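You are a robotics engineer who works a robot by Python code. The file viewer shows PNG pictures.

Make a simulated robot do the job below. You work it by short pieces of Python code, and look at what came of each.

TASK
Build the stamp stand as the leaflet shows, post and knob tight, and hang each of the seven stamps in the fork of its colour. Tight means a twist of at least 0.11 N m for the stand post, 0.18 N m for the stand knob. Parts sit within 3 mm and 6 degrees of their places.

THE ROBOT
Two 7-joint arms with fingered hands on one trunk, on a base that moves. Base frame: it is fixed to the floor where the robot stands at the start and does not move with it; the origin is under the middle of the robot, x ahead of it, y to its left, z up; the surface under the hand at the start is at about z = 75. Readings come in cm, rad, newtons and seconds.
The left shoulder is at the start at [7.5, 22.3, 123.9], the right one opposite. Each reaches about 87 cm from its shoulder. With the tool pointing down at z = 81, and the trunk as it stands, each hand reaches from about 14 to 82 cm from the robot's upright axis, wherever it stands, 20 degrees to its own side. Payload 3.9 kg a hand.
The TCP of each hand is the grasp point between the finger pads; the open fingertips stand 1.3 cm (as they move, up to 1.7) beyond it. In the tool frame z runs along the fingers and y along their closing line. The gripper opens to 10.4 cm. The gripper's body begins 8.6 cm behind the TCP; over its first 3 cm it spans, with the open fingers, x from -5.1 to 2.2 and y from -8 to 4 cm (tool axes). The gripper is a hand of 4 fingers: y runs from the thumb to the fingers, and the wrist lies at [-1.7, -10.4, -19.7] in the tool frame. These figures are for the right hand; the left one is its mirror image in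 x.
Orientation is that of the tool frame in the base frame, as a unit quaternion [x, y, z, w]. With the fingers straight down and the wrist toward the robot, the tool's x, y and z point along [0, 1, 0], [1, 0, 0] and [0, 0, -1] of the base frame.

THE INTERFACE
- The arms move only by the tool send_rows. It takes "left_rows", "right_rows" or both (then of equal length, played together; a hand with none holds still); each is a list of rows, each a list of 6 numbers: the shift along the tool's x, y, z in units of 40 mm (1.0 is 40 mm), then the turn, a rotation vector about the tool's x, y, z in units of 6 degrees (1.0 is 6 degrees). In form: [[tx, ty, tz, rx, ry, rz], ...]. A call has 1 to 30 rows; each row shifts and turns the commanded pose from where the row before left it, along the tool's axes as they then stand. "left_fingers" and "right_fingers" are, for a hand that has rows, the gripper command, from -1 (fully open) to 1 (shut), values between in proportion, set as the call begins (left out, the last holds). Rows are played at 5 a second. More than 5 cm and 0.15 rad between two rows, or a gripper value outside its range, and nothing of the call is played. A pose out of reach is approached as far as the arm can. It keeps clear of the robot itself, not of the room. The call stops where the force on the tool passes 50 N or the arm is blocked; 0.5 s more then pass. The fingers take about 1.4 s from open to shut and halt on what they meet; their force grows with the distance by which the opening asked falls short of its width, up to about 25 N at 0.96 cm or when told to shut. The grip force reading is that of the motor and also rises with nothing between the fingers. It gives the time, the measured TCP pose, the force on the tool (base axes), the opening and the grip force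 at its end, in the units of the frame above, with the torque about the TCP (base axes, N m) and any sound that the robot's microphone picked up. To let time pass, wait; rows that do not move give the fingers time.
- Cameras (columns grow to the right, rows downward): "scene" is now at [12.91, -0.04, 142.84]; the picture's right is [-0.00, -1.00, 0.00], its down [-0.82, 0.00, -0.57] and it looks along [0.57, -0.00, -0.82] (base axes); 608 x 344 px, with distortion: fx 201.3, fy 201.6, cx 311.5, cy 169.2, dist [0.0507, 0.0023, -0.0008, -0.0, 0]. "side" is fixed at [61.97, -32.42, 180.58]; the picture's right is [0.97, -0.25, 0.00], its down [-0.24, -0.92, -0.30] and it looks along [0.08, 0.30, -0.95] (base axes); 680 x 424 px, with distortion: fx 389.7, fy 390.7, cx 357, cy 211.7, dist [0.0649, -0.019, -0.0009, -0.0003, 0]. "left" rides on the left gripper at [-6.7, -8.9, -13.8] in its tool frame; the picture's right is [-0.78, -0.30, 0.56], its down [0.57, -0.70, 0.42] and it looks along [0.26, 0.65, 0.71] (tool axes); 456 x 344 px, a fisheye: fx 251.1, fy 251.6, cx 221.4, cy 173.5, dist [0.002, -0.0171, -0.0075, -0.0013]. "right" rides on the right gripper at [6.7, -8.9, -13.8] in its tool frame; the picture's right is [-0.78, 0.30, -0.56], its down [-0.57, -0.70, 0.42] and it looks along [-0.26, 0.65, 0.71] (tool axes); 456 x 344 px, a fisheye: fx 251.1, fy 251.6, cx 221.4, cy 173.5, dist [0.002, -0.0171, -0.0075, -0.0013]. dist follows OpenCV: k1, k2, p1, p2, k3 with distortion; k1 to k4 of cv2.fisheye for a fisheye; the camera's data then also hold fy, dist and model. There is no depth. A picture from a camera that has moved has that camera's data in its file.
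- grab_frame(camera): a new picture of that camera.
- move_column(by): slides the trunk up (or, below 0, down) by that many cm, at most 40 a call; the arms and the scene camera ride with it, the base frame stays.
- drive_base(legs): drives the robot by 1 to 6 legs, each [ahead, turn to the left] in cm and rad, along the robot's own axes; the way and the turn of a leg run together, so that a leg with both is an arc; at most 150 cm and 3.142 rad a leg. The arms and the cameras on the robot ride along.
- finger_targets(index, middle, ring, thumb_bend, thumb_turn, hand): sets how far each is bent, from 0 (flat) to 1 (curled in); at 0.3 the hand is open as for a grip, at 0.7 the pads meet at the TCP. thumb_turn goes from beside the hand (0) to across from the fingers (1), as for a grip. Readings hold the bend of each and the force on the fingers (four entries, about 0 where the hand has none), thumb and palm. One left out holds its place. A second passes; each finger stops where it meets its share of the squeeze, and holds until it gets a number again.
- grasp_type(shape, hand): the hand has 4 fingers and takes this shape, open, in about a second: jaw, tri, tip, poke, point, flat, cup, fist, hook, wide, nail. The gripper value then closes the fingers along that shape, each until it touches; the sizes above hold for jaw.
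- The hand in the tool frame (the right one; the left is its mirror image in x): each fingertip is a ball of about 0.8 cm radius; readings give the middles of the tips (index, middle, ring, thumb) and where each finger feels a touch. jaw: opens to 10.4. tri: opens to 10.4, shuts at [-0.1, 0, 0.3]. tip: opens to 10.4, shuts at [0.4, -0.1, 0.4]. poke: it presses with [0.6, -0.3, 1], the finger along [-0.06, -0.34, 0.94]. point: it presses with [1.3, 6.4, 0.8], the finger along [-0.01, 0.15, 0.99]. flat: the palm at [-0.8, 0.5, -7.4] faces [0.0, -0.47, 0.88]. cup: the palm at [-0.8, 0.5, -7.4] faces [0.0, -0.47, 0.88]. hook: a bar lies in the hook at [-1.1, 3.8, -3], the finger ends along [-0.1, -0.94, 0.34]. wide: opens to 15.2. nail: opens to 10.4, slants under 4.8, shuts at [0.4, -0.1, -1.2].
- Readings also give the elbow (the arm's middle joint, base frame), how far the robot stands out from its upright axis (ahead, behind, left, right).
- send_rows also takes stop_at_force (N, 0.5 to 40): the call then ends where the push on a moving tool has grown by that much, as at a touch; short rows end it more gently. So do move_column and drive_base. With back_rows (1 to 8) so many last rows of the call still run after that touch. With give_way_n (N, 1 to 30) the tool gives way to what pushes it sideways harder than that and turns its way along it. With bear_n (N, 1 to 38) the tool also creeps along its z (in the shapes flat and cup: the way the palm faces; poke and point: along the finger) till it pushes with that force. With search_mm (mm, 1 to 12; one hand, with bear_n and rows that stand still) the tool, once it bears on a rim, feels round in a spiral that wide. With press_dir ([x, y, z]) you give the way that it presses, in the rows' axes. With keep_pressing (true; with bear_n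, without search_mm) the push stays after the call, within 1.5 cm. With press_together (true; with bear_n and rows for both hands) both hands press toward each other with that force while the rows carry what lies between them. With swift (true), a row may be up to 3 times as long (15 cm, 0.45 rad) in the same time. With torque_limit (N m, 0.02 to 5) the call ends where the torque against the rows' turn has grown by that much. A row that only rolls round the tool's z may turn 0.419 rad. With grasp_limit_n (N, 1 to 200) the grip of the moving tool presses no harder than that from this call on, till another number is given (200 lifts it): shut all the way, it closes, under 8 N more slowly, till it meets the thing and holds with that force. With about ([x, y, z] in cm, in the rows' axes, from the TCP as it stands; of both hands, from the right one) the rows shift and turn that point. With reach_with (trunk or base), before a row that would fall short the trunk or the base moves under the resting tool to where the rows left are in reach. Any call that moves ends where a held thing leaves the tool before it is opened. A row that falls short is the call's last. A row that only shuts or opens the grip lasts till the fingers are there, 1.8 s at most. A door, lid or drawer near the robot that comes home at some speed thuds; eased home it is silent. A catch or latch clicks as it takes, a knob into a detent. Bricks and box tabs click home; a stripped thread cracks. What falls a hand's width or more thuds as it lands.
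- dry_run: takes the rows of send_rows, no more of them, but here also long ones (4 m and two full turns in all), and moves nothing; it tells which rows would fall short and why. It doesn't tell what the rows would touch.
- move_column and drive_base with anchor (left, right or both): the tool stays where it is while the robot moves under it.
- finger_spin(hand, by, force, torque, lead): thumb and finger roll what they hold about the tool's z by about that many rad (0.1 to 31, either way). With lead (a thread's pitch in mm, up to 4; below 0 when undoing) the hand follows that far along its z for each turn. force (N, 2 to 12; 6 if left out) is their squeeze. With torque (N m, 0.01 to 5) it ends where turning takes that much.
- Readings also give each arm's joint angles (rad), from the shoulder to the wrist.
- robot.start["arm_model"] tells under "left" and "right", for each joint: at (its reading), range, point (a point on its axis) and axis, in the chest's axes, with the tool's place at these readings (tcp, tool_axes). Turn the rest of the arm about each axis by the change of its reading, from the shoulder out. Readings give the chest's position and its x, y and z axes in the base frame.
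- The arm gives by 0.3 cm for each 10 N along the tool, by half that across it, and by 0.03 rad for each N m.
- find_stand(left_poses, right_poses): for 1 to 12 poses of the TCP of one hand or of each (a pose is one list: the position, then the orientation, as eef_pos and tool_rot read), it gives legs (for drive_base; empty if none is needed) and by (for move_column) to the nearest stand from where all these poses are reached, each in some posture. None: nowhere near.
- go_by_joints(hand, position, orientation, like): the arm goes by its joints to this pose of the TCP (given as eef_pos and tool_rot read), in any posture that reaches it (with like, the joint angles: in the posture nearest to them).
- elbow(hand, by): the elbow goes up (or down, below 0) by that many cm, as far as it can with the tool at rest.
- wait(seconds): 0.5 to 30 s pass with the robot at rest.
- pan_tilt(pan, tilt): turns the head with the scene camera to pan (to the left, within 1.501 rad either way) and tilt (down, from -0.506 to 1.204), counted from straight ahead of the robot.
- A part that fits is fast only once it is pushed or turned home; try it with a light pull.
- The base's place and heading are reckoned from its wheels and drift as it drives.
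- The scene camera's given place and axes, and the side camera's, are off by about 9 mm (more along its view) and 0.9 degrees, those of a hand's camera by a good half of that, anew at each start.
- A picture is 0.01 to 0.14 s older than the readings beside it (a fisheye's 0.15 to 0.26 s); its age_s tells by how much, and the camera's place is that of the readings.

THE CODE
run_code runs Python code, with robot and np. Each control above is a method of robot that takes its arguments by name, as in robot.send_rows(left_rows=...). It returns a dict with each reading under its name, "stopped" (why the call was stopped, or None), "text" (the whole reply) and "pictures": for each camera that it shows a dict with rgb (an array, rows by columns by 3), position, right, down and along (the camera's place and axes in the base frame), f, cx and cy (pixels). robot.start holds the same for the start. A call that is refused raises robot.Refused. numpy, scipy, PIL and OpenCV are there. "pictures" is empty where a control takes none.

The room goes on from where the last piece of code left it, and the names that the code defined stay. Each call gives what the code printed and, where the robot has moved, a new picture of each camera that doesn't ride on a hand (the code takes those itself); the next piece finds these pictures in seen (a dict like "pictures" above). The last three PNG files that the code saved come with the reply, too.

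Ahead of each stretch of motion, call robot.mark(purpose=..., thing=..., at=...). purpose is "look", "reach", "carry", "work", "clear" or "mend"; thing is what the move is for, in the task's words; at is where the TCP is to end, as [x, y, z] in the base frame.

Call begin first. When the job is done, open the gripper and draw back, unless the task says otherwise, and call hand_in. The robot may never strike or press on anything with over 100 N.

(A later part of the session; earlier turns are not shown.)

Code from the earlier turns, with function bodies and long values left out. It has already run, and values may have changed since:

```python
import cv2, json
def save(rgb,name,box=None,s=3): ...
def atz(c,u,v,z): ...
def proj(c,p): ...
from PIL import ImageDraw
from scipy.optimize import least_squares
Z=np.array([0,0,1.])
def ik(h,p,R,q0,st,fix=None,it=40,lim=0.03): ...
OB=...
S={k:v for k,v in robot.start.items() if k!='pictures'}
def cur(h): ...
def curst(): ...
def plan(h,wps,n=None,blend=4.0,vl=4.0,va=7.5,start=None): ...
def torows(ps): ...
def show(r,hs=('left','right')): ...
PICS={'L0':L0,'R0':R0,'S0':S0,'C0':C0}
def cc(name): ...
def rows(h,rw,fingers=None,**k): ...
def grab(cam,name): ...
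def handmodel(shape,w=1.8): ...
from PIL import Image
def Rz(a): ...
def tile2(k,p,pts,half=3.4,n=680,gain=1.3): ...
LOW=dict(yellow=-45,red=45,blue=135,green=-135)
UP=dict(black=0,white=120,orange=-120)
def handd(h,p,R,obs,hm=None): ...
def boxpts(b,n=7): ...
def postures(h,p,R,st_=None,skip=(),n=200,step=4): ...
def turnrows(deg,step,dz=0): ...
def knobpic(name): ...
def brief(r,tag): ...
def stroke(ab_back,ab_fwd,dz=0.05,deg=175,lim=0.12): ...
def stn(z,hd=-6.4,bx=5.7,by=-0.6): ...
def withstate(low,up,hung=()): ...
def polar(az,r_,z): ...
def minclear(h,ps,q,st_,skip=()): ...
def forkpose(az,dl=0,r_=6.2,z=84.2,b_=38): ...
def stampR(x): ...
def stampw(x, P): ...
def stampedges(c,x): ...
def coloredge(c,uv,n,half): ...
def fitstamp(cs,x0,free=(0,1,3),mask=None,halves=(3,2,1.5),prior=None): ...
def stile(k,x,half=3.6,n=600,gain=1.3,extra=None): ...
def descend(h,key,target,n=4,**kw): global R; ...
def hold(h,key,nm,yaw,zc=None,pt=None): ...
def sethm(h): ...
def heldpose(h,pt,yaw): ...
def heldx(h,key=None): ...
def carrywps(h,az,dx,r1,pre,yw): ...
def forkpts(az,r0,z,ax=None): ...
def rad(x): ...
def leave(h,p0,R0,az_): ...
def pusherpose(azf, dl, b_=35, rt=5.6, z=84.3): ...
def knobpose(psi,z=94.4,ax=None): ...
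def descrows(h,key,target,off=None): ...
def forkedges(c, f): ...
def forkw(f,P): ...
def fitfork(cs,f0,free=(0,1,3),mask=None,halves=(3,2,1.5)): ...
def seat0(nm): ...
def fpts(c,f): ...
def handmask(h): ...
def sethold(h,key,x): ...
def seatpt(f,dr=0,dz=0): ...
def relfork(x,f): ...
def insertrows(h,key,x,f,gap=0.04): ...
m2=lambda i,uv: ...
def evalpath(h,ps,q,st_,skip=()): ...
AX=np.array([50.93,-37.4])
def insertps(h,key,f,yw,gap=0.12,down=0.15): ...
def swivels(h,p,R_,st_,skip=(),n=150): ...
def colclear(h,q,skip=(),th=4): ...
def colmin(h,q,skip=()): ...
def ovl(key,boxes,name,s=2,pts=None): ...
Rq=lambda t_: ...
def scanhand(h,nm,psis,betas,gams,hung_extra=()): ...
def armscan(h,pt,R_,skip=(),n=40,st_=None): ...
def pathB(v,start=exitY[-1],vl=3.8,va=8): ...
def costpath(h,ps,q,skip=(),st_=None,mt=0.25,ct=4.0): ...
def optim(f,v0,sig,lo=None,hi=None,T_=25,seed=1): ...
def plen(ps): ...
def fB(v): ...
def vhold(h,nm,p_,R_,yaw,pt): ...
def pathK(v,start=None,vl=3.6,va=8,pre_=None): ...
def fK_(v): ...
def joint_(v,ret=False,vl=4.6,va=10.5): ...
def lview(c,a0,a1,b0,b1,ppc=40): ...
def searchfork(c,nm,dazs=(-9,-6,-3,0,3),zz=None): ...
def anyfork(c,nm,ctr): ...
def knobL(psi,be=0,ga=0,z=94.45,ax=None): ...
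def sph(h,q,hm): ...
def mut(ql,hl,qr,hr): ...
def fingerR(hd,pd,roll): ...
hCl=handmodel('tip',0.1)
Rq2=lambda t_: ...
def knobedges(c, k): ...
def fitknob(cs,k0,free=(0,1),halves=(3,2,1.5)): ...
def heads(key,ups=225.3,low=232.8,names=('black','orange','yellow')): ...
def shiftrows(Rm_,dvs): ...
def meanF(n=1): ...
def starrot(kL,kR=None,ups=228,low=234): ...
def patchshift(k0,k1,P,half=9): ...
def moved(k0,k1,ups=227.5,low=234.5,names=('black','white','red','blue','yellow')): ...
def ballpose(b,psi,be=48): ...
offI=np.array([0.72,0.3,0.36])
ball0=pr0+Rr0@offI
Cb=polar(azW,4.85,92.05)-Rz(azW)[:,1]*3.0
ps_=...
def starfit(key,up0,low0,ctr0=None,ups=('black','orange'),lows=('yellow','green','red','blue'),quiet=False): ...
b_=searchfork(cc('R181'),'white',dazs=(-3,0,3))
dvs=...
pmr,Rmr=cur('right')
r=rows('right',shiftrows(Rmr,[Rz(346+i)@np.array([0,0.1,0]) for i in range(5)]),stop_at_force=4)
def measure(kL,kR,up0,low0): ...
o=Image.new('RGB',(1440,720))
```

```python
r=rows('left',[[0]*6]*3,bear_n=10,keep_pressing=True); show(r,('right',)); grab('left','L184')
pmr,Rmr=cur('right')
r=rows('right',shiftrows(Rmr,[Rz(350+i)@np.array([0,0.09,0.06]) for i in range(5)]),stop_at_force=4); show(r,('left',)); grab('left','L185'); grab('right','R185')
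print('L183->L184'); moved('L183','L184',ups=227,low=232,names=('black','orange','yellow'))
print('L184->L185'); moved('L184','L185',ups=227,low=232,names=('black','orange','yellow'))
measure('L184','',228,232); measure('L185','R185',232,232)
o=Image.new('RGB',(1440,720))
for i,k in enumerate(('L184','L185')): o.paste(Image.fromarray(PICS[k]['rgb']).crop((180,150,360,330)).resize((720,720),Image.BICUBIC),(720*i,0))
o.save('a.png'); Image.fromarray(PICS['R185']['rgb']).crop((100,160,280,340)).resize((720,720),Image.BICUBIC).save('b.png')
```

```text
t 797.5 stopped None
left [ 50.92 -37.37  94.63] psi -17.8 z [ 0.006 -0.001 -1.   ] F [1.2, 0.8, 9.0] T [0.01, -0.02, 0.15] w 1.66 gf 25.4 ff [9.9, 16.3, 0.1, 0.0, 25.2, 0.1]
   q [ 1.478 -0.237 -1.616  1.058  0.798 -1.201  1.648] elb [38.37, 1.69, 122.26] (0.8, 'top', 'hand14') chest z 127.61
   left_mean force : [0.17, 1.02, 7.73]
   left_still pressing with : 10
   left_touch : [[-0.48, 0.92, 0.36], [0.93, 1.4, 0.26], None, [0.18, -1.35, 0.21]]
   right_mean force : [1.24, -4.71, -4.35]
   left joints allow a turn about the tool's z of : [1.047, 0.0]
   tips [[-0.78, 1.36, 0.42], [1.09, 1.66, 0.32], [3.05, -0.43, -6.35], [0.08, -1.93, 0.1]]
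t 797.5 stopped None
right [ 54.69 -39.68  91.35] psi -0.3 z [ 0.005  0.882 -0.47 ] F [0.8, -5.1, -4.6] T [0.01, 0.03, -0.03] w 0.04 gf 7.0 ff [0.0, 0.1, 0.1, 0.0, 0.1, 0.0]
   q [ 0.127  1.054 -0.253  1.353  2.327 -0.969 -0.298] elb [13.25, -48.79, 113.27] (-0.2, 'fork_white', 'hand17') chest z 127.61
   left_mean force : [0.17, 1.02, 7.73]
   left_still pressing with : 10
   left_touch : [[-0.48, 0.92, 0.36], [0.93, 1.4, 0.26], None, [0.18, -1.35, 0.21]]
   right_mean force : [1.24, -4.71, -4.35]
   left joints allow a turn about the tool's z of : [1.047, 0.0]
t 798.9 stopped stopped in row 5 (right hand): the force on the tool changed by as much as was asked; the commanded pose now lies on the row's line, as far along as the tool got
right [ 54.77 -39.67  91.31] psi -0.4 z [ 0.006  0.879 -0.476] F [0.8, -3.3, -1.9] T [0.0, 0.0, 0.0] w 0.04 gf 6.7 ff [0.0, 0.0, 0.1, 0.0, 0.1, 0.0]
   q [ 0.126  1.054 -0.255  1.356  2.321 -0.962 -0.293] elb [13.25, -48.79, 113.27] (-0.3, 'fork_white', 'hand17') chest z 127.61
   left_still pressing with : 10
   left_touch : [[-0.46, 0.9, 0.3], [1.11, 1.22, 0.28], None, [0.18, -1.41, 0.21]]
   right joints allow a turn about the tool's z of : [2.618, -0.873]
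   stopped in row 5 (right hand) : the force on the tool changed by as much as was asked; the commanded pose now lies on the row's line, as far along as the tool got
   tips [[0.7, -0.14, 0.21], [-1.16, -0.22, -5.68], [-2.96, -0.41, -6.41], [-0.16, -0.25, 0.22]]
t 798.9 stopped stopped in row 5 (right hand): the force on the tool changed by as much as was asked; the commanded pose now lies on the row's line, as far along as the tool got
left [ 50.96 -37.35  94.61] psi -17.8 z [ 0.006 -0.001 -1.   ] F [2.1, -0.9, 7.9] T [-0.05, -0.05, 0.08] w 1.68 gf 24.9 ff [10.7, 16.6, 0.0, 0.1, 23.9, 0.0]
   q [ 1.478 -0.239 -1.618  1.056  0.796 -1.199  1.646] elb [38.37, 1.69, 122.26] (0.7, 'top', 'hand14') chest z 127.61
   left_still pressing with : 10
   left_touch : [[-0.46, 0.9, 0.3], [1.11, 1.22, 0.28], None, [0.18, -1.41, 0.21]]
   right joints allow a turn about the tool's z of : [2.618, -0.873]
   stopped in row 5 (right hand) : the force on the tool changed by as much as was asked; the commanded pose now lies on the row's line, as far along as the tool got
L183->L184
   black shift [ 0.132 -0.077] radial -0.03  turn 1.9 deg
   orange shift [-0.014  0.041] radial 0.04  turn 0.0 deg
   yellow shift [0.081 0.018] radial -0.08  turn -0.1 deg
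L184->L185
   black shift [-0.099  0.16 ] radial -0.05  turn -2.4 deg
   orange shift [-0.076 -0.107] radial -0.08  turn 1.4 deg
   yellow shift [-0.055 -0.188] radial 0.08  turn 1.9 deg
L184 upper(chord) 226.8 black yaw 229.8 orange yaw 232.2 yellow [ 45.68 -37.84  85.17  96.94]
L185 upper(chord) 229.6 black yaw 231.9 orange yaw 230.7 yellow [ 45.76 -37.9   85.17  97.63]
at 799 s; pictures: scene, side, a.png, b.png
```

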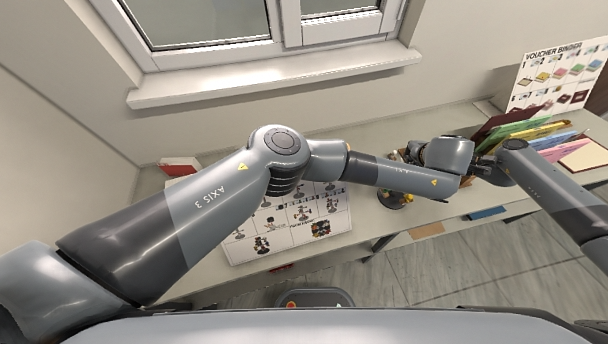

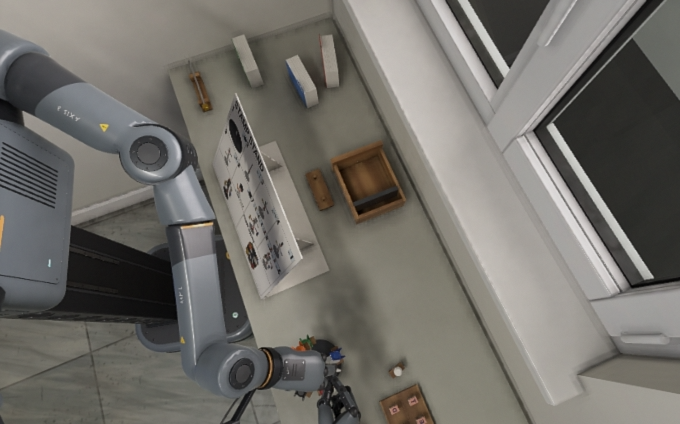

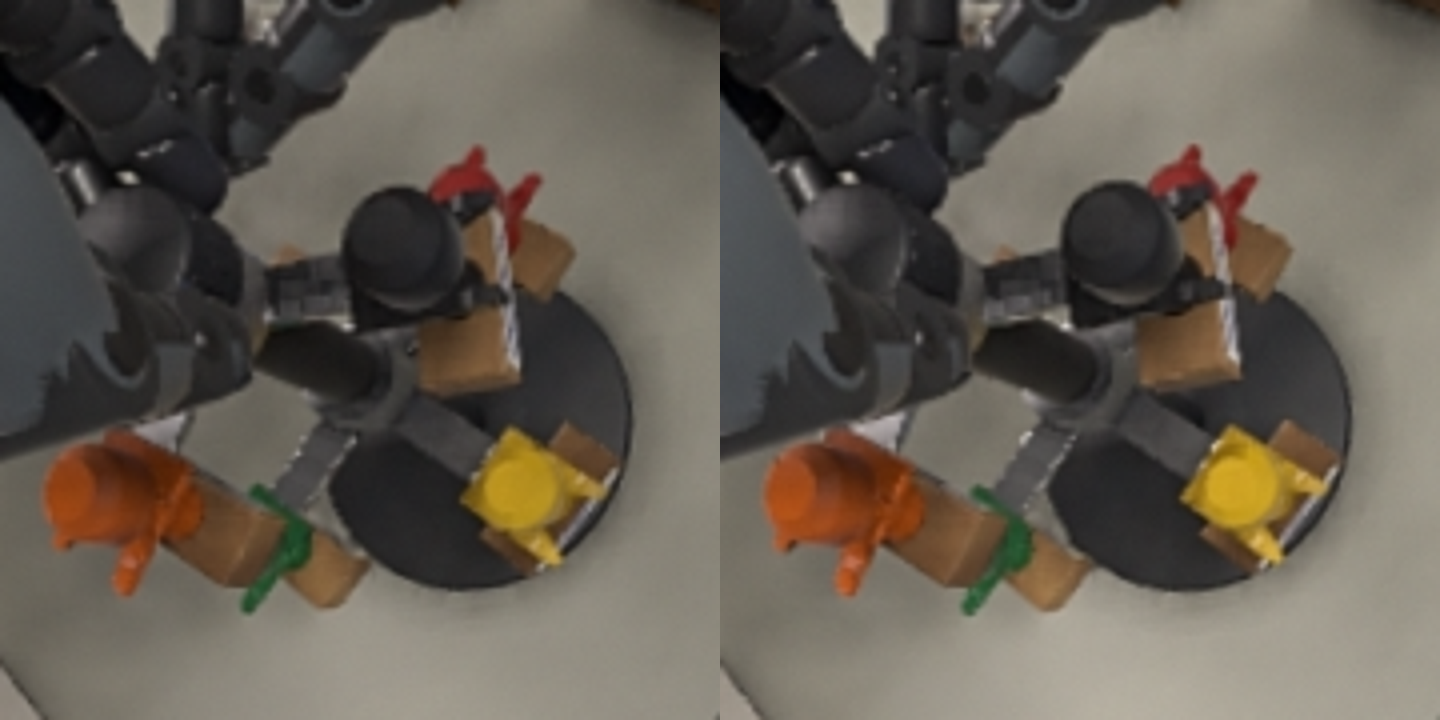

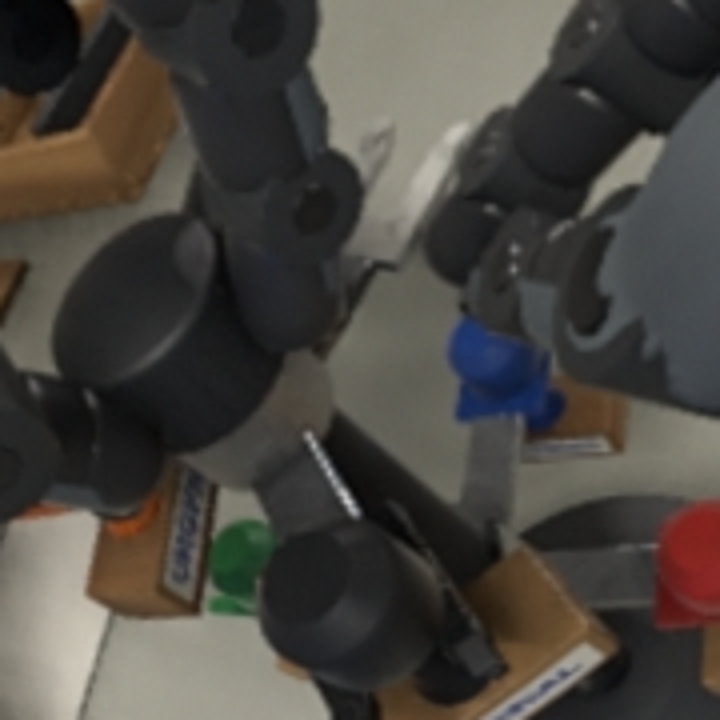

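```python
def forkat(c,ctr_,a,nm,dazs):
    z=84.3 if nm in LOW else 92.2; r_=5.3 if nm in LOW else 4.35; best_=None
    for da in dazs:
        for dx,dy in ((0,0),(.2,0),(-.2,0),(0,.2),(0,-.2)):
            f0=np.r_[np.array(ctr_)+Rz(a+da)[:2,0]*r_+(dx,dy),z,a+da]
            try: f_,e,n=fitfork([c],f0,halves=(2.5,2,1.5))
            except Exception: continue
            if abs(f_[3]-a)<14 and (best_ is None or n/(e+0.25)>best_[0]): best_=(n/(e+0.25),f_,e,n)
    return best_
ims=[]
for k,low,ctr_ in (('R106',82.4,(50.9,-36)),('R107',81.3,(50.9,-36)),('R108',64.5,(51.3,-36.1)),('R109',64.3,(51.3,-36.2)),('R110',64.4,(51.4,-36.2)),('R111',53.8,(51.5,-36.1)),('R112',55,(51.4,-36.1))):
    c=cc(k); o_=[]
    for nm in ('black','white','orange'):
        b_=forkat(c,ctr_,low+UP[nm]-4,nm,(-4,0,4))
        if b_ and b_[3]>=30: o_.append('%s %.1f (%.2f,%d)'%(nm,(b_[1][3]-UP[nm]-low+180)%360-180,b_[2],b_[3]))
    print(k,o_); im=Image.fromarray(c['rgb']).crop((60,130,330,344)).resize((405,321),Image.BICUBIC); ImageDraw.Draw(im).text((4,4),k,fill=(255,255,0)); ims.append(im)
o=Image.new('RGB',(1620,642)); [o.paste(im,(405*(i%4),321*(i//4))) for i,im in enumerate(ims)]; o.save('a.png')
```

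```text
R106 ['white -1.2 (0.39,37)', 'orange -1.9 (0.19,50)']
R107 ['black -2.5 (0.31,44)', 'orange -3.5 (0.07,36)']
R108 ['white -6.7 (0.30,50)', 'orange -7.3 (0.17,32)']
R109 ['white -5.6 (0.38,45)']
R110 ['white -6.2 (0.40,50)']
R111 ['black -8.7 (0.22,36)', 'white -7.3 (0.46,46)']
R112 ['black -11.4 (0.18,42)', 'white -9.3 (0.45,48)']
at 799 s; pictures: a.png
```

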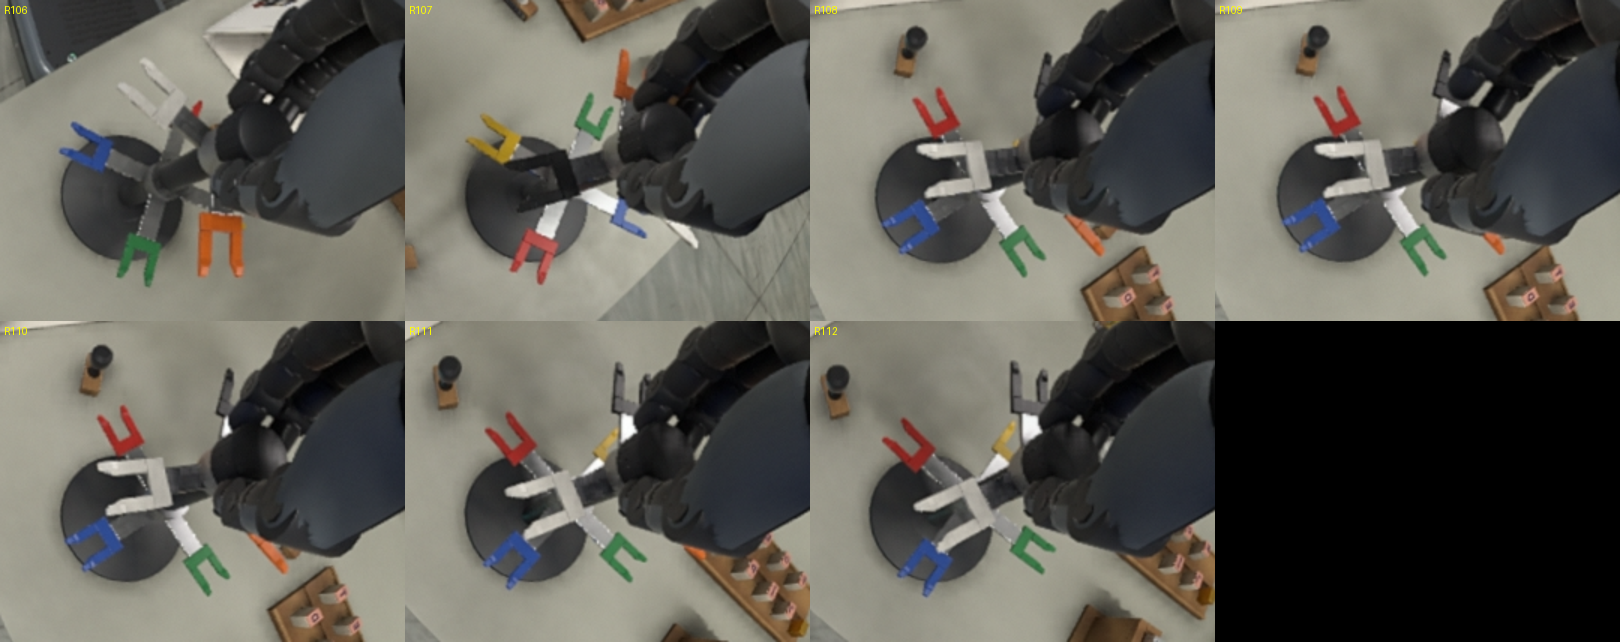

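```python
robot.mark(purpose='mend',thing='stand knob: slacken',at=[float(a) for a in cur('left')[0].round(1)])
pmr,Rmr=cur('right')
r=rows('right',shiftrows(Rmr,[Rz(350)@np.array(v) for v in [(0,-0.35,0.02),(0,-0.6,0.12),(0,-0.45,0.14)]])); show(r,('left',)); grab('left','L186'); grab('right','R186')
measure('L186','',228,233)
ql_=np.array(S['left_joint angles']); qr_=np.array(S['right_joint angles']); pl0,Rl0=cur('left'); ql2=ql_.copy(); AX[:]=(50.93,-37.3); withstate(234,228,['red','blue','green','yellow','black','orange'])
for a in (0,-16,-32,-42):
    ql2,_=ik('left',pl0,Rz(a)@Rl0,ql2,curst()); print(a,mut(ql2,handmodel('tri',2.6),qr_,hCl),handd('left',pl0+0.2*Z,Rz(a)@Rl0,{k:OB[k] for k in('head_orange','head_black')},handmodel('tri',2.6)))
o=Image.new('RGB',(1440,720)); o.paste(Image.fromarray(PICS['L186']['rgb']).crop((180,150,360,330)).resize((720,720),Image.BICUBIC),(0,0)); o.paste(Image.fromarray(PICS['R186']['rgb']).crop((100,160,280,340)).resize((720,720),Image.BICUBIC),(720,0)); o.save('a.png')
```

```text
t 800.0 stopped None
right [ 54.4  -40.85  91.71] psi 0.1 z [-0.001  0.881 -0.473] F [-0.5, 0.0, 0.4] T [-0.01, -0.03, -0.01] w 0.04 gf 6.9 ff [0.0, 0.0, 0.1, 0.1, 0.1, 0.1]
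   q [ 0.138  1.054 -0.237  1.312  2.327 -1.014 -0.311] elb [13.23, -48.57, 113.32] (0.8, 'fork_white', 'hand17') chest z 127.64
   left_still pressing with : 10
   left_touch : [[-0.49, 1.02, 0.42], [1.13, 1.26, 0.3], None, [0.15, -1.28, 0.18]]
   right joints allow a turn about the tool's z of : [2.618, -0.698]
   tips [[0.7, -0.14, 0.21], [-1.16, -0.22, -5.68], [-2.96, -0.41, -6.41], [-0.24, -0.33, 0.1]]
t 800.0 stopped None
left [ 50.96 -37.36  94.59] psi -18.1 z [ 0.007 -0.003 -1.   ] F [2.0, -1.8, 8.4] T [0.03, -0.05, 0.05] w 1.68 gf 24.9 ff [11.7, 17.0, 0.1, 0.0, 24.7, 0.0]
   q [ 1.477 -0.241 -1.618  1.051  0.796 -1.196  1.644] elb [38.3, 1.44, 122.01] (0.7, 'top', 'hand14') chest z 127.64
   left_still pressing with : 10
   left_touch : [[-0.49, 1.02, 0.42], [1.13, 1.26, 0.3], None, [0.15, -1.28, 0.18]]
   right joints allow a turn about the tool's z of : [2.618, -0.698]
L186 upper(chord) 228.8 black yaw 231.2 orange yaw 228.9 yellow [ 45.74 -37.82  85.17  94.78]
0 (2.2, 'hand14', 'hand17') (2.4, 'head_orange', 18)
-16 (2.1, 'hand14', 'hand19') (1.9, 'head_orange', 18)
-32 (1.8, 'hand14', 'hand19') (1.6, 'head_orange', 18)
-42 (1.8, 'hand14', 'hand19') (1.6, 'head_orange', 18)
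at 800 s; pictures: scene, side, a.png
```

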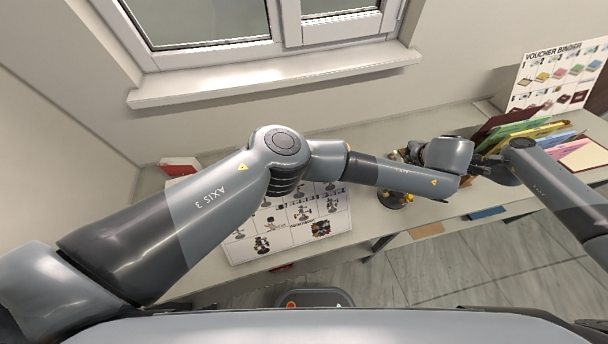

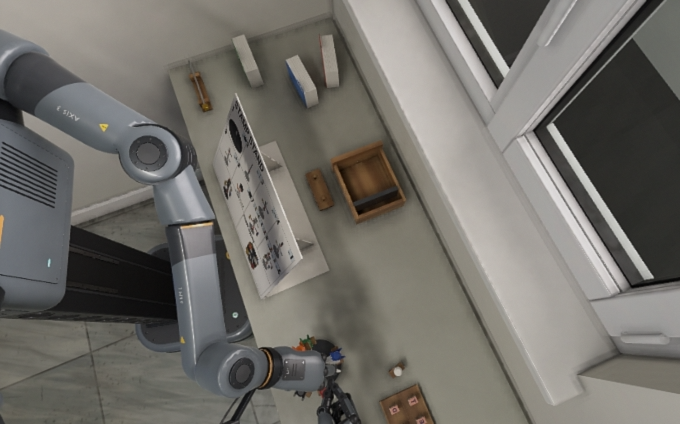

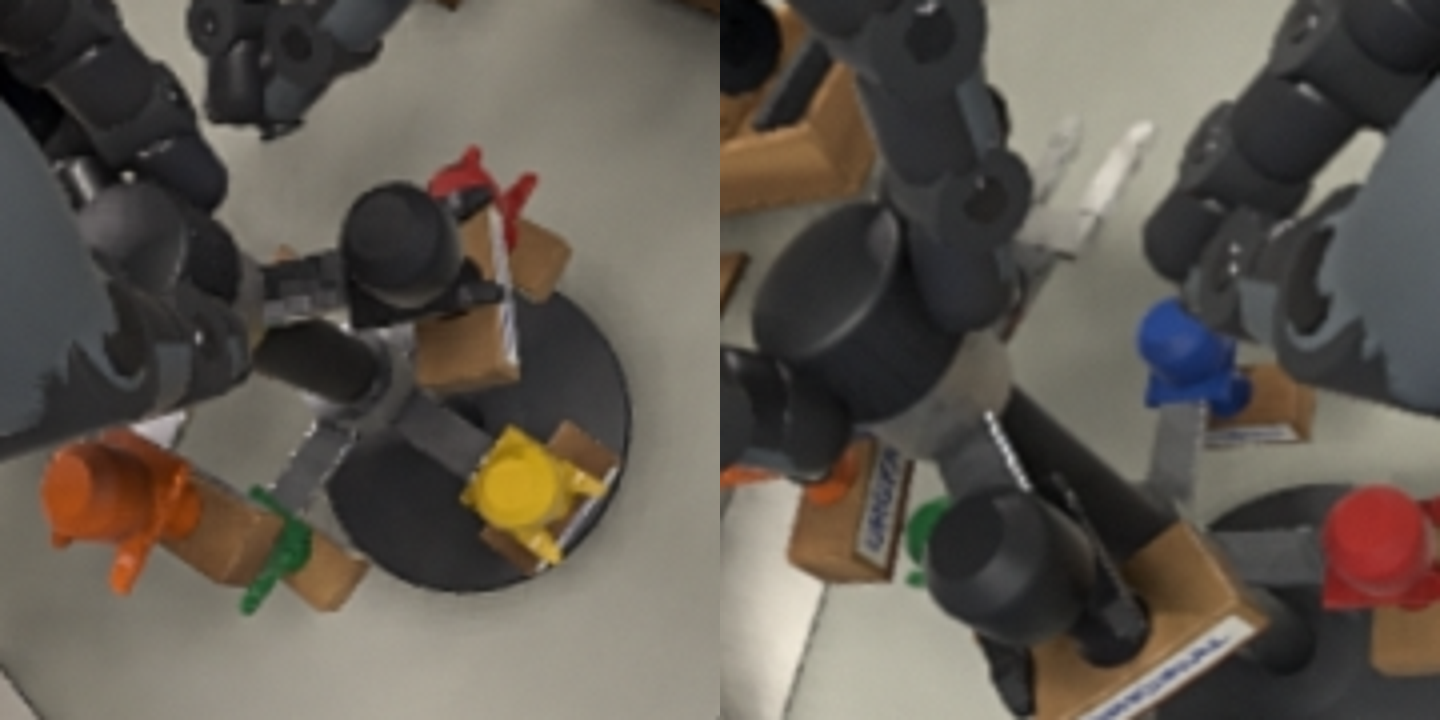

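```python
def starpts(c,nm,s):   # s = cx,cy,az of the star ; returns world points, tangents
    up=nm in UP; a=s[2]+(UP[nm] if up else LOW[nm]); r_=4.35 if up else 5.28; z=92.2 if up else 84.3
    f=np.r_[np.array(s[:2])+Rz(a)[:2,0]*r_,z,a]; P,Tn=forkedges(c,f); cam=Rz(a).T@(np.array(c['position'])-f[:3]); P=list(P); Tn=list(Tn)
    for sg_ in(-1,1):
        dz=-0.3 if (cam[1]-sg_*AW)*sg_>0 else 0
        for t_ in np.arange(-r_+1.5,-1.45,0.15): P.append([t_,sg_*AW,dz]); Tn.append([1,0,0])
    return forkw(f,np.array(P)),np.array(Tn,float)@Rz(a).T
AW=0.62
def fitstar(c,s0,names,halves=(3,2,1.5,1.2),thr=12):
    s=np.array(s0,float)
    for half in halves:
        PP=[];TT=[]
        for nm in names: P,Tn=starpts(c,nm,s); PP.append(P); TT.append(Tn)
        P=np.vstack(PP); Tn=np.vstack(TT); uv=proj(c,P); d_=proj(c,P+0.01*Tn)-uv; n=np.stack([d_[:,1],-d_[:,0]],1); n/=np.linalg.norm(n,axis=1)[:,None]
        hh,ww=c['rgb'].shape[:2]; E=coloredge(c,uv,n,half); ok=(E[:,1]>thr)&(uv[:,0]>4)&(uv[:,0]<ww-4)&(uv[:,1]>4)&(uv[:,1]<hh-4); q=(uv+n*E[:,:1])[ok]; L_=(P[ok]-np.r_[s[:2],0])@Rz(s[2]); n=n[ok]
        s_=least_squares(lambda y:np.sum((proj(c,L_@Rz(y[2]).T+np.r_[y[:2],0])-q)*n,1),s,loss='cauchy',f_scale=0.35); s=s_.x
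    return s,int((np.abs(s_.fun)<0.4).sum()),len(s_.fun)
def beststar(key,az0,names,ctr_=None,das=(-4,-2,0,2,4)):
    c=cc(key); ctr_=AX if ctr_ is None else ctr_; o=[]
    for da in das:
        for dx,dy in ((0,0),(.15,.1),(-.15,.1),(0,-.18)): o.append(fitstar(c,np.r_[np.array(ctr_)+(dx,dy),az0+da],names))
    o.sort(key=lambda t:-t[1]); return o[0],np.round([t[0][2] for t in o[:5]],1)
def starview(key,s,names,n=700,half=8):
    c=cc(key); up=names[0] in UP; z=92.2 if up else 84.3; g=(np.arange(n)-n/2+.5)/n*2*half; A_,B_=np.meshgrid(g,g)
    uv=proj(c,np.stack([s[0]-B_,s[1]-A_,np.full_like(A_,z)],-1).reshape(-1,3)).reshape(n,n,2).astype(np.float32); im=cv2.remap(c['rgb'],uv[...,0],uv[...,1],cv2.INTER_CUBIC); im=Image.fromarray((255*(im/255.)**(1/1.5)).astype(np.uint8)); D_=ImageDraw.Draw(im)
    for nm in names:
        for P in starpts(c,nm,s)[0]:
            w_=np.array(atz(c,*np.array(proj(c,np.array([P]))).reshape(-1),z)); u_=(-(w_[1]-s[1])/(2*half)+.5)*n; v_=(-(w_[0]-s[0])/(2*half)+.5)*n; D_.ellipse([u_-1.2,v_-1.2,u_+1.2,v_+1.2],fill=(0,255,255))
    return im
LOWN=['yellow','green','red','blue']; UPN=['black','orange','white']
for key,u0,l0 in (('L168',225.4,232.8),('L171',225.4,232.8),('R171',225.4,232.8),('L181',221,229.7),('R181',221,229.7),('L186',229,233),('R186',229,233)):
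    (su,nu,mu),au=beststar(key,u0,UPN); (sl,nl,ml),al=beststar(key,l0,LOWN); print(key,'up',su.round(2),nu,mu,au,'| low',sl.round(2),nl,ml,al,'| rel %.1f'%(su[2]-sl[2]))
    if key[1:]=='186':
        o=Image.new('RGB',(1400,700)); o.paste(starview(key,su,UPN),(0,0)); o.paste(starview(key,sl,LOWN),(700,0)); o.save(key+'.png')
```

```text
L168 up [ 51.13 -37.26 224.79] 62 116 [224.8 226.2 226.2 226.2 226.2] | low [ 51.06 -37.32 233.44] 101 161 [233.4 233.5 233.6 233.6 233.8] | rel -8.7
L171 up [ 51.08 -37.36 226.7 ] 58 86 [226.7 227.2 228.5 228.5 227.2] | low [ 51.02 -37.39 232.79] 92 179 [232.8 233.  232.8 233.3 233. ] | rel -6.1
R171 up [ 50.94 -37.32 225.25] 65 91 [225.2 225.6 224.8 225.6 225.6] | low [ 51.   -37.2  231.66] 97 175 [231.7 233.3 233.3 233.3 233.3] | rel -6.4
L181 up [ 50.76 -37.   221.93] 50 91 [221.9 223.  224.  222.8 224.1] | low [ 50.72 -37.03 228.93] 105 178 [228.9 228.9 229.  229.  229. ] | rel -7.0
R181 up [ 50.71 -37.1  225.08] 47 76 [225.1 223.9 223.9 224.  226. ] | low [ 50.64 -36.87 230.38] 66 134 [230.4 232.  231.9 232.4 232.1] | rel -5.3
L186 up [ 50.96 -37.3  226.6 ] 42 83 [226.6 226.5 226.5 226.5 225. ] | low [ 50.97 -37.1  231.58] 80 193 [231.6 231.4 231.6 231.6 231.6] | rel -5.0
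R186 up [ 50.72 -37.53 232.64] 37 69 [232.6 227.  230.1 227.2 229.7] | low [ 50.96 -37.59 228.54] 60 114 [228.5 228.9 226.9 234.4 235.8] | rel 4.1
at 800 s; pictures: L186.png, R186.png
```

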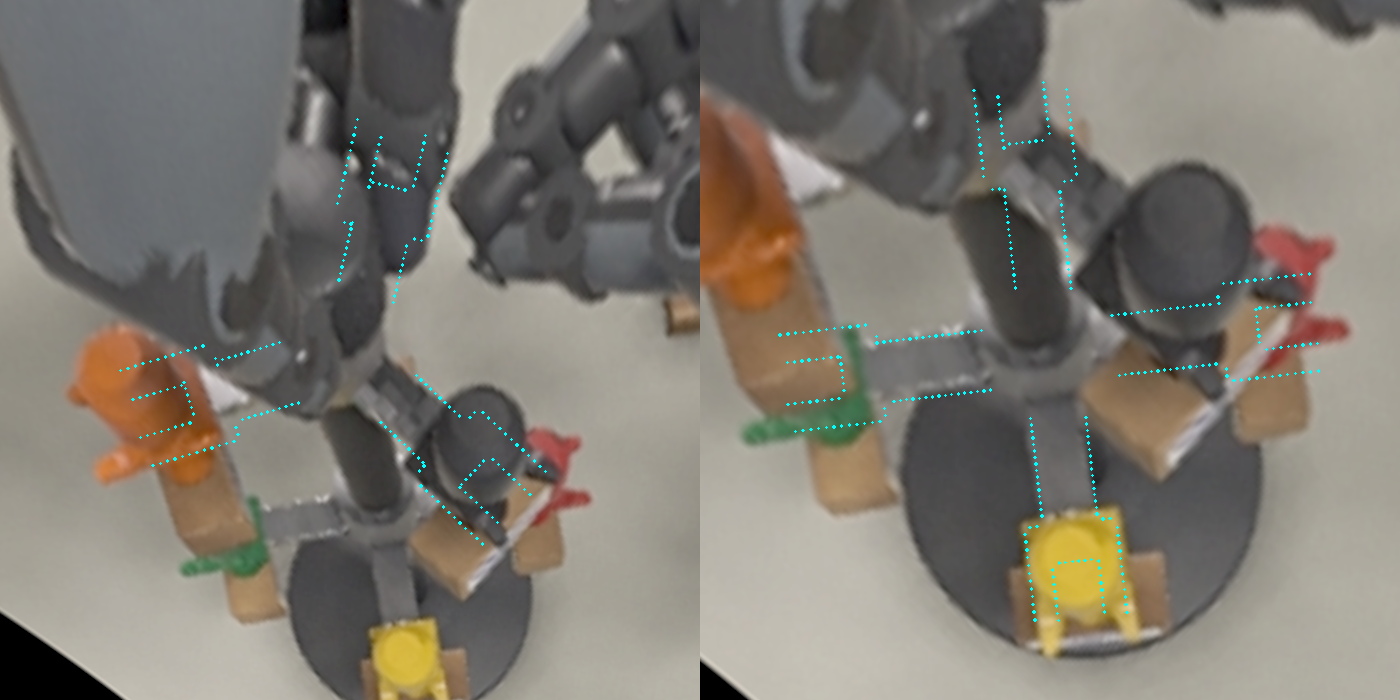

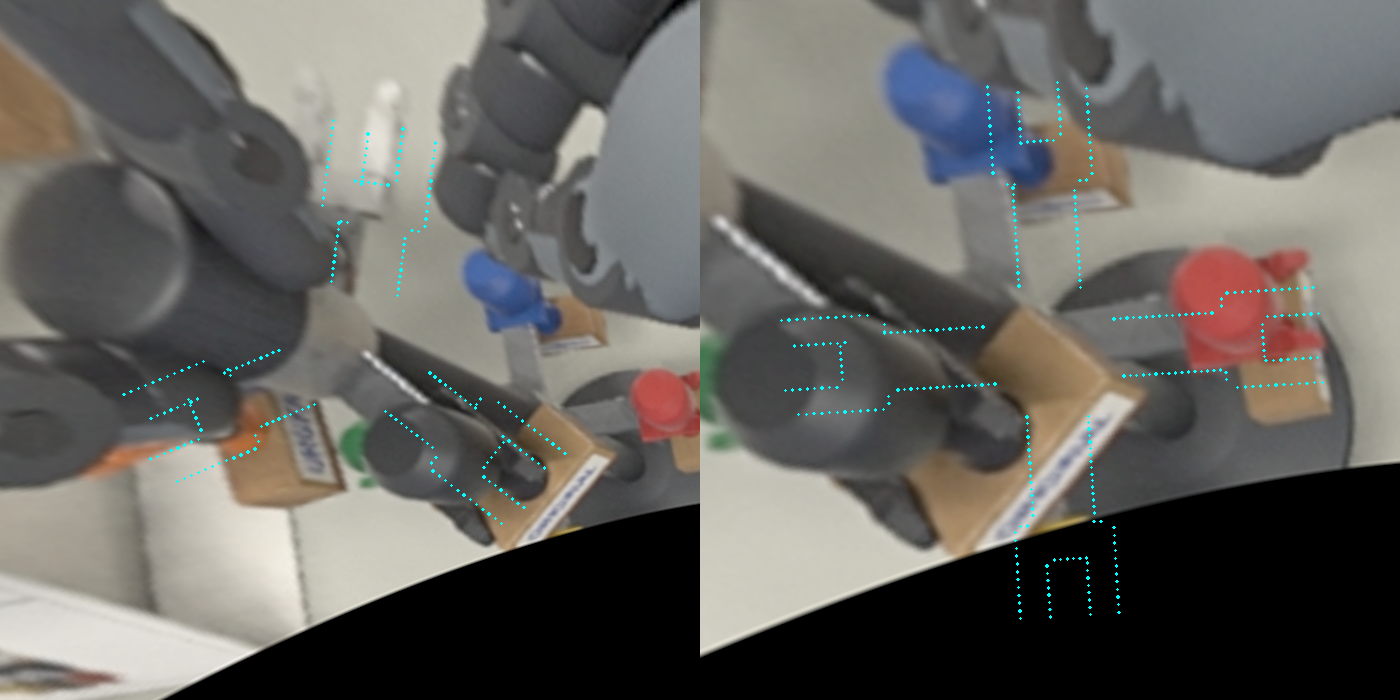

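```python
grab('left','L187'); grab('right','R187')
for key,u0,l0 in (('L187',228.5,232.5),('R187',228.5,232.5)):
    (su,nu,mu),au=beststar(key,u0,UPN); (sl,nl,ml),al=beststar(key,l0,LOWN); print(key,'up',su.round(2),nu,mu,au,'| low',sl.round(2),nl,ml,al,'| rel %.1f'%(su[2]-sl[2]))
    o=Image.new('RGB',(1400,700)); o.paste(starview(key,su,UPN),(0,0)); o.paste(starview(key,sl,LOWN),(700,0)); o.save(key+'.png')
print(np.abs(PICS['R186']['rgb'].astype(int)-PICS['R187']['rgb']).mean())
```

```text
L187 up [ 50.99 -37.3  226.53] 40 80 [226.5 226.5 226.5 226.6 226.6] | low [ 50.97 -37.1  231.59] 81 189 [231.6 231.6 231.6 231.6 231.6] | rel -5.1
R187 up [ 50.82 -37.02 227.12] 35 75 [227.1 226.9 224.7 233.7 227.5] | low [ 50.95 -37.59 228.6 ] 59 103 [228.6 228.9 234.  232.1 228.8] | rel -1.5
13.699321280429757
at 800 s; pictures: L187.png, R187.png
```

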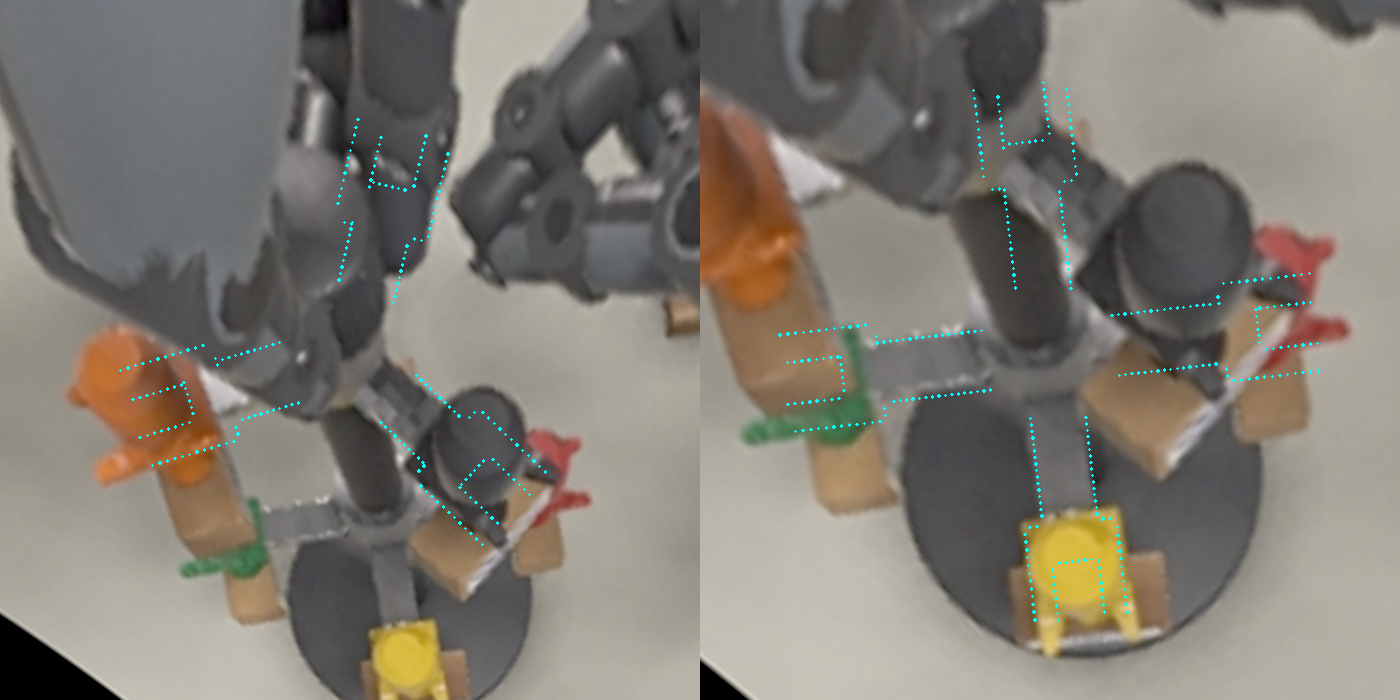

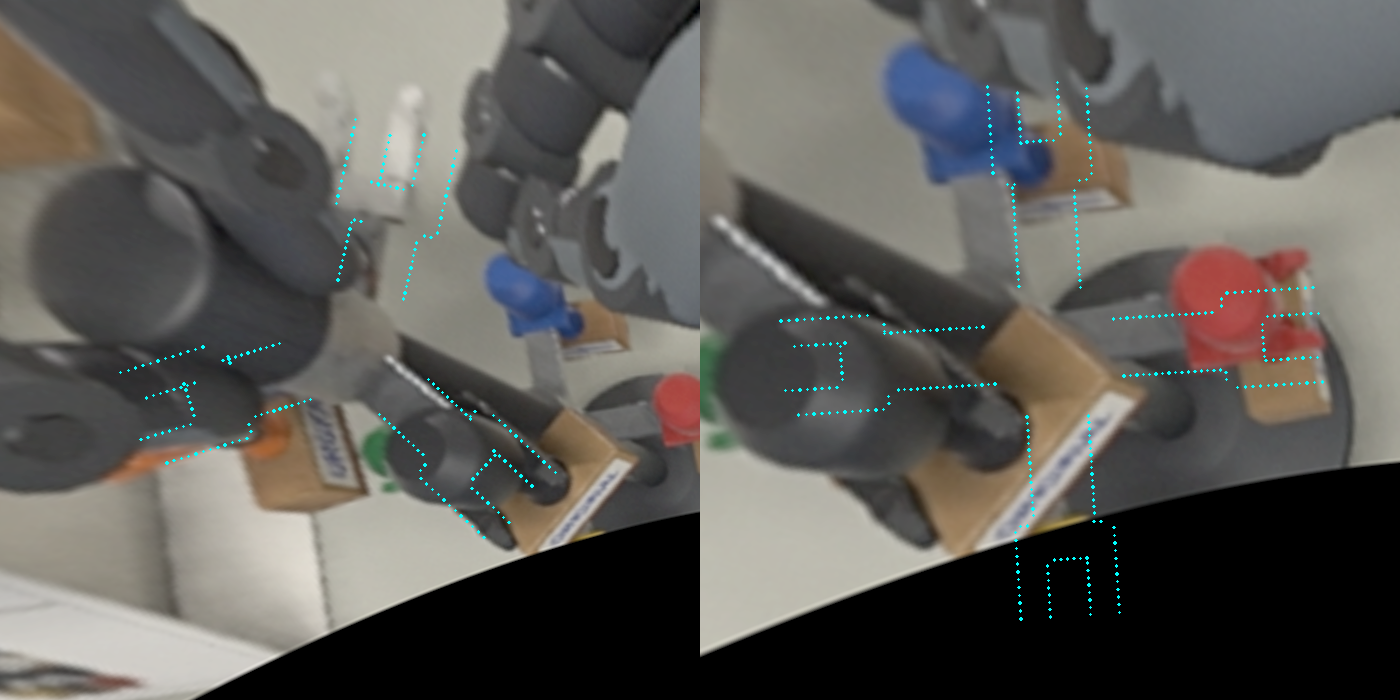

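```python
def beststar2(key,az0,names,ctr_,span=0.5,das=(-3,0,3)):
    c=cc(key); o=[]
    for da in das:
        for dx in np.arange(-span,span+.01,0.25):
            for dy in np.arange(-span,span+.01,0.25): o.append(fitstar(c,np.r_[np.array(ctr_)+(dx,dy),az0+da],names,halves=(2.5,1.5,1.2)))
    o.sort(key=lambda t:-t[1]); return o[0],np.round([t[0][2] for t in o[:6]],1)
for key,u0,l0,ct in (('R187',229,232.5,(51.1,-36.8)),):
    (su,nu,mu),au=beststar2(key,u0,UPN,ct); (sl,nl,ml),al=beststar2(key,l0,LOWN,ct); print(key,'up',su.round(2),nu,mu,au,'| low',sl.round(2),nl,ml,al,'| rel %.1f'%(su[2]-sl[2]))
    o=Image.new('RGB',(1400,700)); o.paste(starview(key,su,UPN),(0,0)); o.paste(starview(key,sl,LOWN),(700,0)); o.save(key+'.png')
o=Image.new('RGB',(1500,750))
for i,k in enumerate(('L171','L187')):
    (sl,nl,ml),al=beststar(k,232.3,LOWN); c=cc(k); n=750; half=8.; g=(np.arange(n)-n/2+.5)/n*2*half; A_,B_=np.meshgrid(g,g); Pl=np.stack([-B_,-A_,np.zeros_like(A_)],-1)@Rz(sl[2]-232.3).T+np.r_[sl[:2],92.2]
    uv=proj(c,Pl.reshape(-1,3)).reshape(n,n,2).astype(np.float32); im=cv2.remap(c['rgb'],uv[...,0],uv[...,1],cv2.INTER_CUBIC); im=Image.fromarray((255*(im/255.)**(1/1.6)).astype(np.uint8)); D_=ImageDraw.Draw(im)
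    for t_ in range(0,750,75): D_.line([t_,0,t_,750],fill=(0,255,255)); D_.line([0,t_,750,t_],fill=(0,255,255))
    o.paste(im,(750*i,0))
o.save('a.png')
```

```text
R187 up [ 50.85 -36.44 229.74] 49 65 [229.7 229.3 231.8 230.4 229.2 230.5] | low [ 50.96 -36.55 234.29] 78 123 [234.3 234.  234.3 234.  234.  234.2] | rel -4.5
at 800 s; pictures: R187.png, a.png
```

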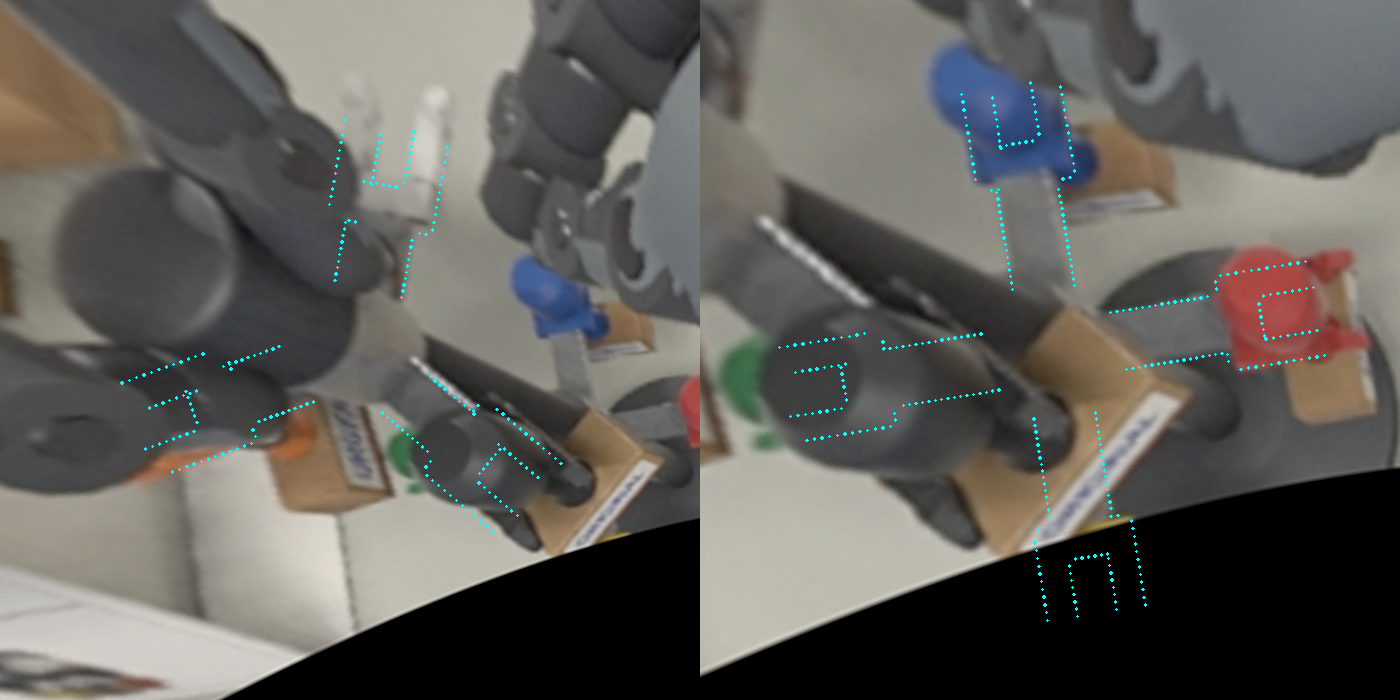

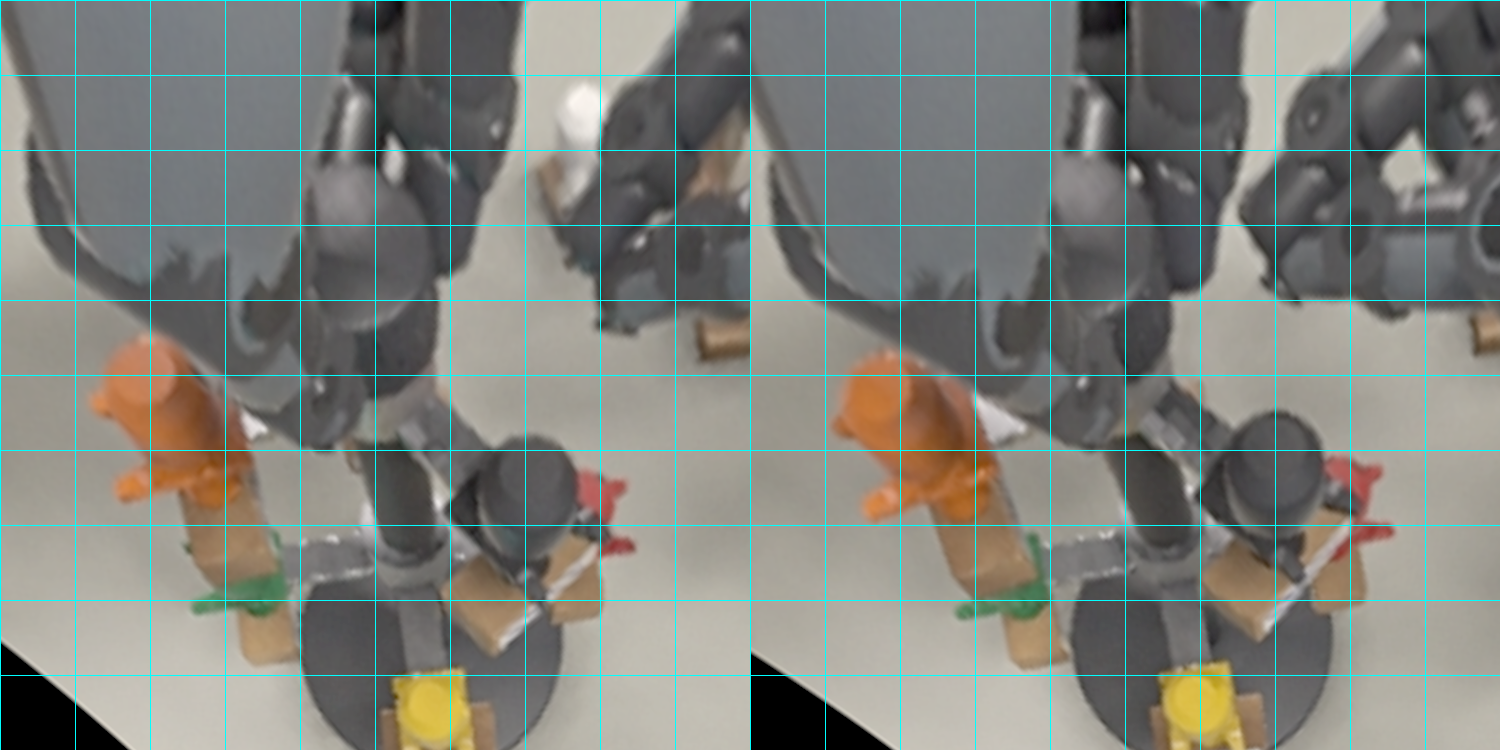

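```python
rw=[[0,0,-0.15/4,0,0,0],[0,0,-0.15/4,0,0,0],[0]*6]+[[0,0,0,0,0,a/6] for a in (4,8,8,8,4)]
r=rows('left',rw,fingers=0.22,about=[0.1,-0.05,0]); grab('left','L188'); grab('right','R188')
kk2=fitknob([cc('L188')],np.r_[AX,95.45]); pm,Rm=PICS['L188']['tool']; kt_=Rm.T@(np.r_[kk2[0][:2],94.45]-pm); print(kk2,'knob in tool',kt_.round(2))
(su,nu,mu),au=beststar2('L188',229,UPN,kk2[0][:2],span=0.25); (sl,nl,ml),al=beststar2('L188',234,LOWN,kk2[0][:2],span=0.25); print('up',su.round(2),nu,mu,au,'| low',sl.round(2),nl,ml,al,'| rel %.1f'%(su[2]-sl[2]))
o=Image.new('RGB',(1400,700)); o.paste(starview('L188',su,UPN),(0,0)); o.paste(starview('L188',sl,LOWN),(700,0)); o.save('a.png')
tile2('L188',kk2[0]-Z,knobedges(cc('L188'),kk2[0])[0],6,700,1.5).save('b.png')
```

```text
t 802.1 stopped None
left [ 50.67 -37.32  94.37] psi -50.2 z [ 0.004 -0.001 -1.   ] F [0.5, -0.1, -0.8] T [0.02, 0.0, 0.03] w 4.23 gf 0.0 ff [0.0, 0.0, 0.1, 0.1, 0.0, 0.0]
   q [ 1.524 -0.061 -1.688  1.218  0.895 -0.803  1.203] elb [41.52, 5.28, 124.04] (0.5, 'top', 'hand18') chest z 127.61
   left joints allow a turn about the tool's z of : [0.524, -0.524]
   tips [[-0.93, 2.73, 0.46], [1.11, 2.85, 0.43], [3.05, -0.65, -5.39], [-0.03, -2.96, 0.34]]
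(array([ 50.8599893 , -37.20276991,  95.45      ]), 0.36, 19) knob in tool [ 0.28 -0.05 -0.09]
up [ 51.06 -37.   228.24] 43 64 [228.2 229.1 228.  230.5 230.5 230.5] | low [ 51.11 -37.04 235.21] 77 145 [235.2 229.9 238.2 235.3 234.1 232. ] | rel -7.0
at 802 s; pictures: scene, side, a.png, b.png
```

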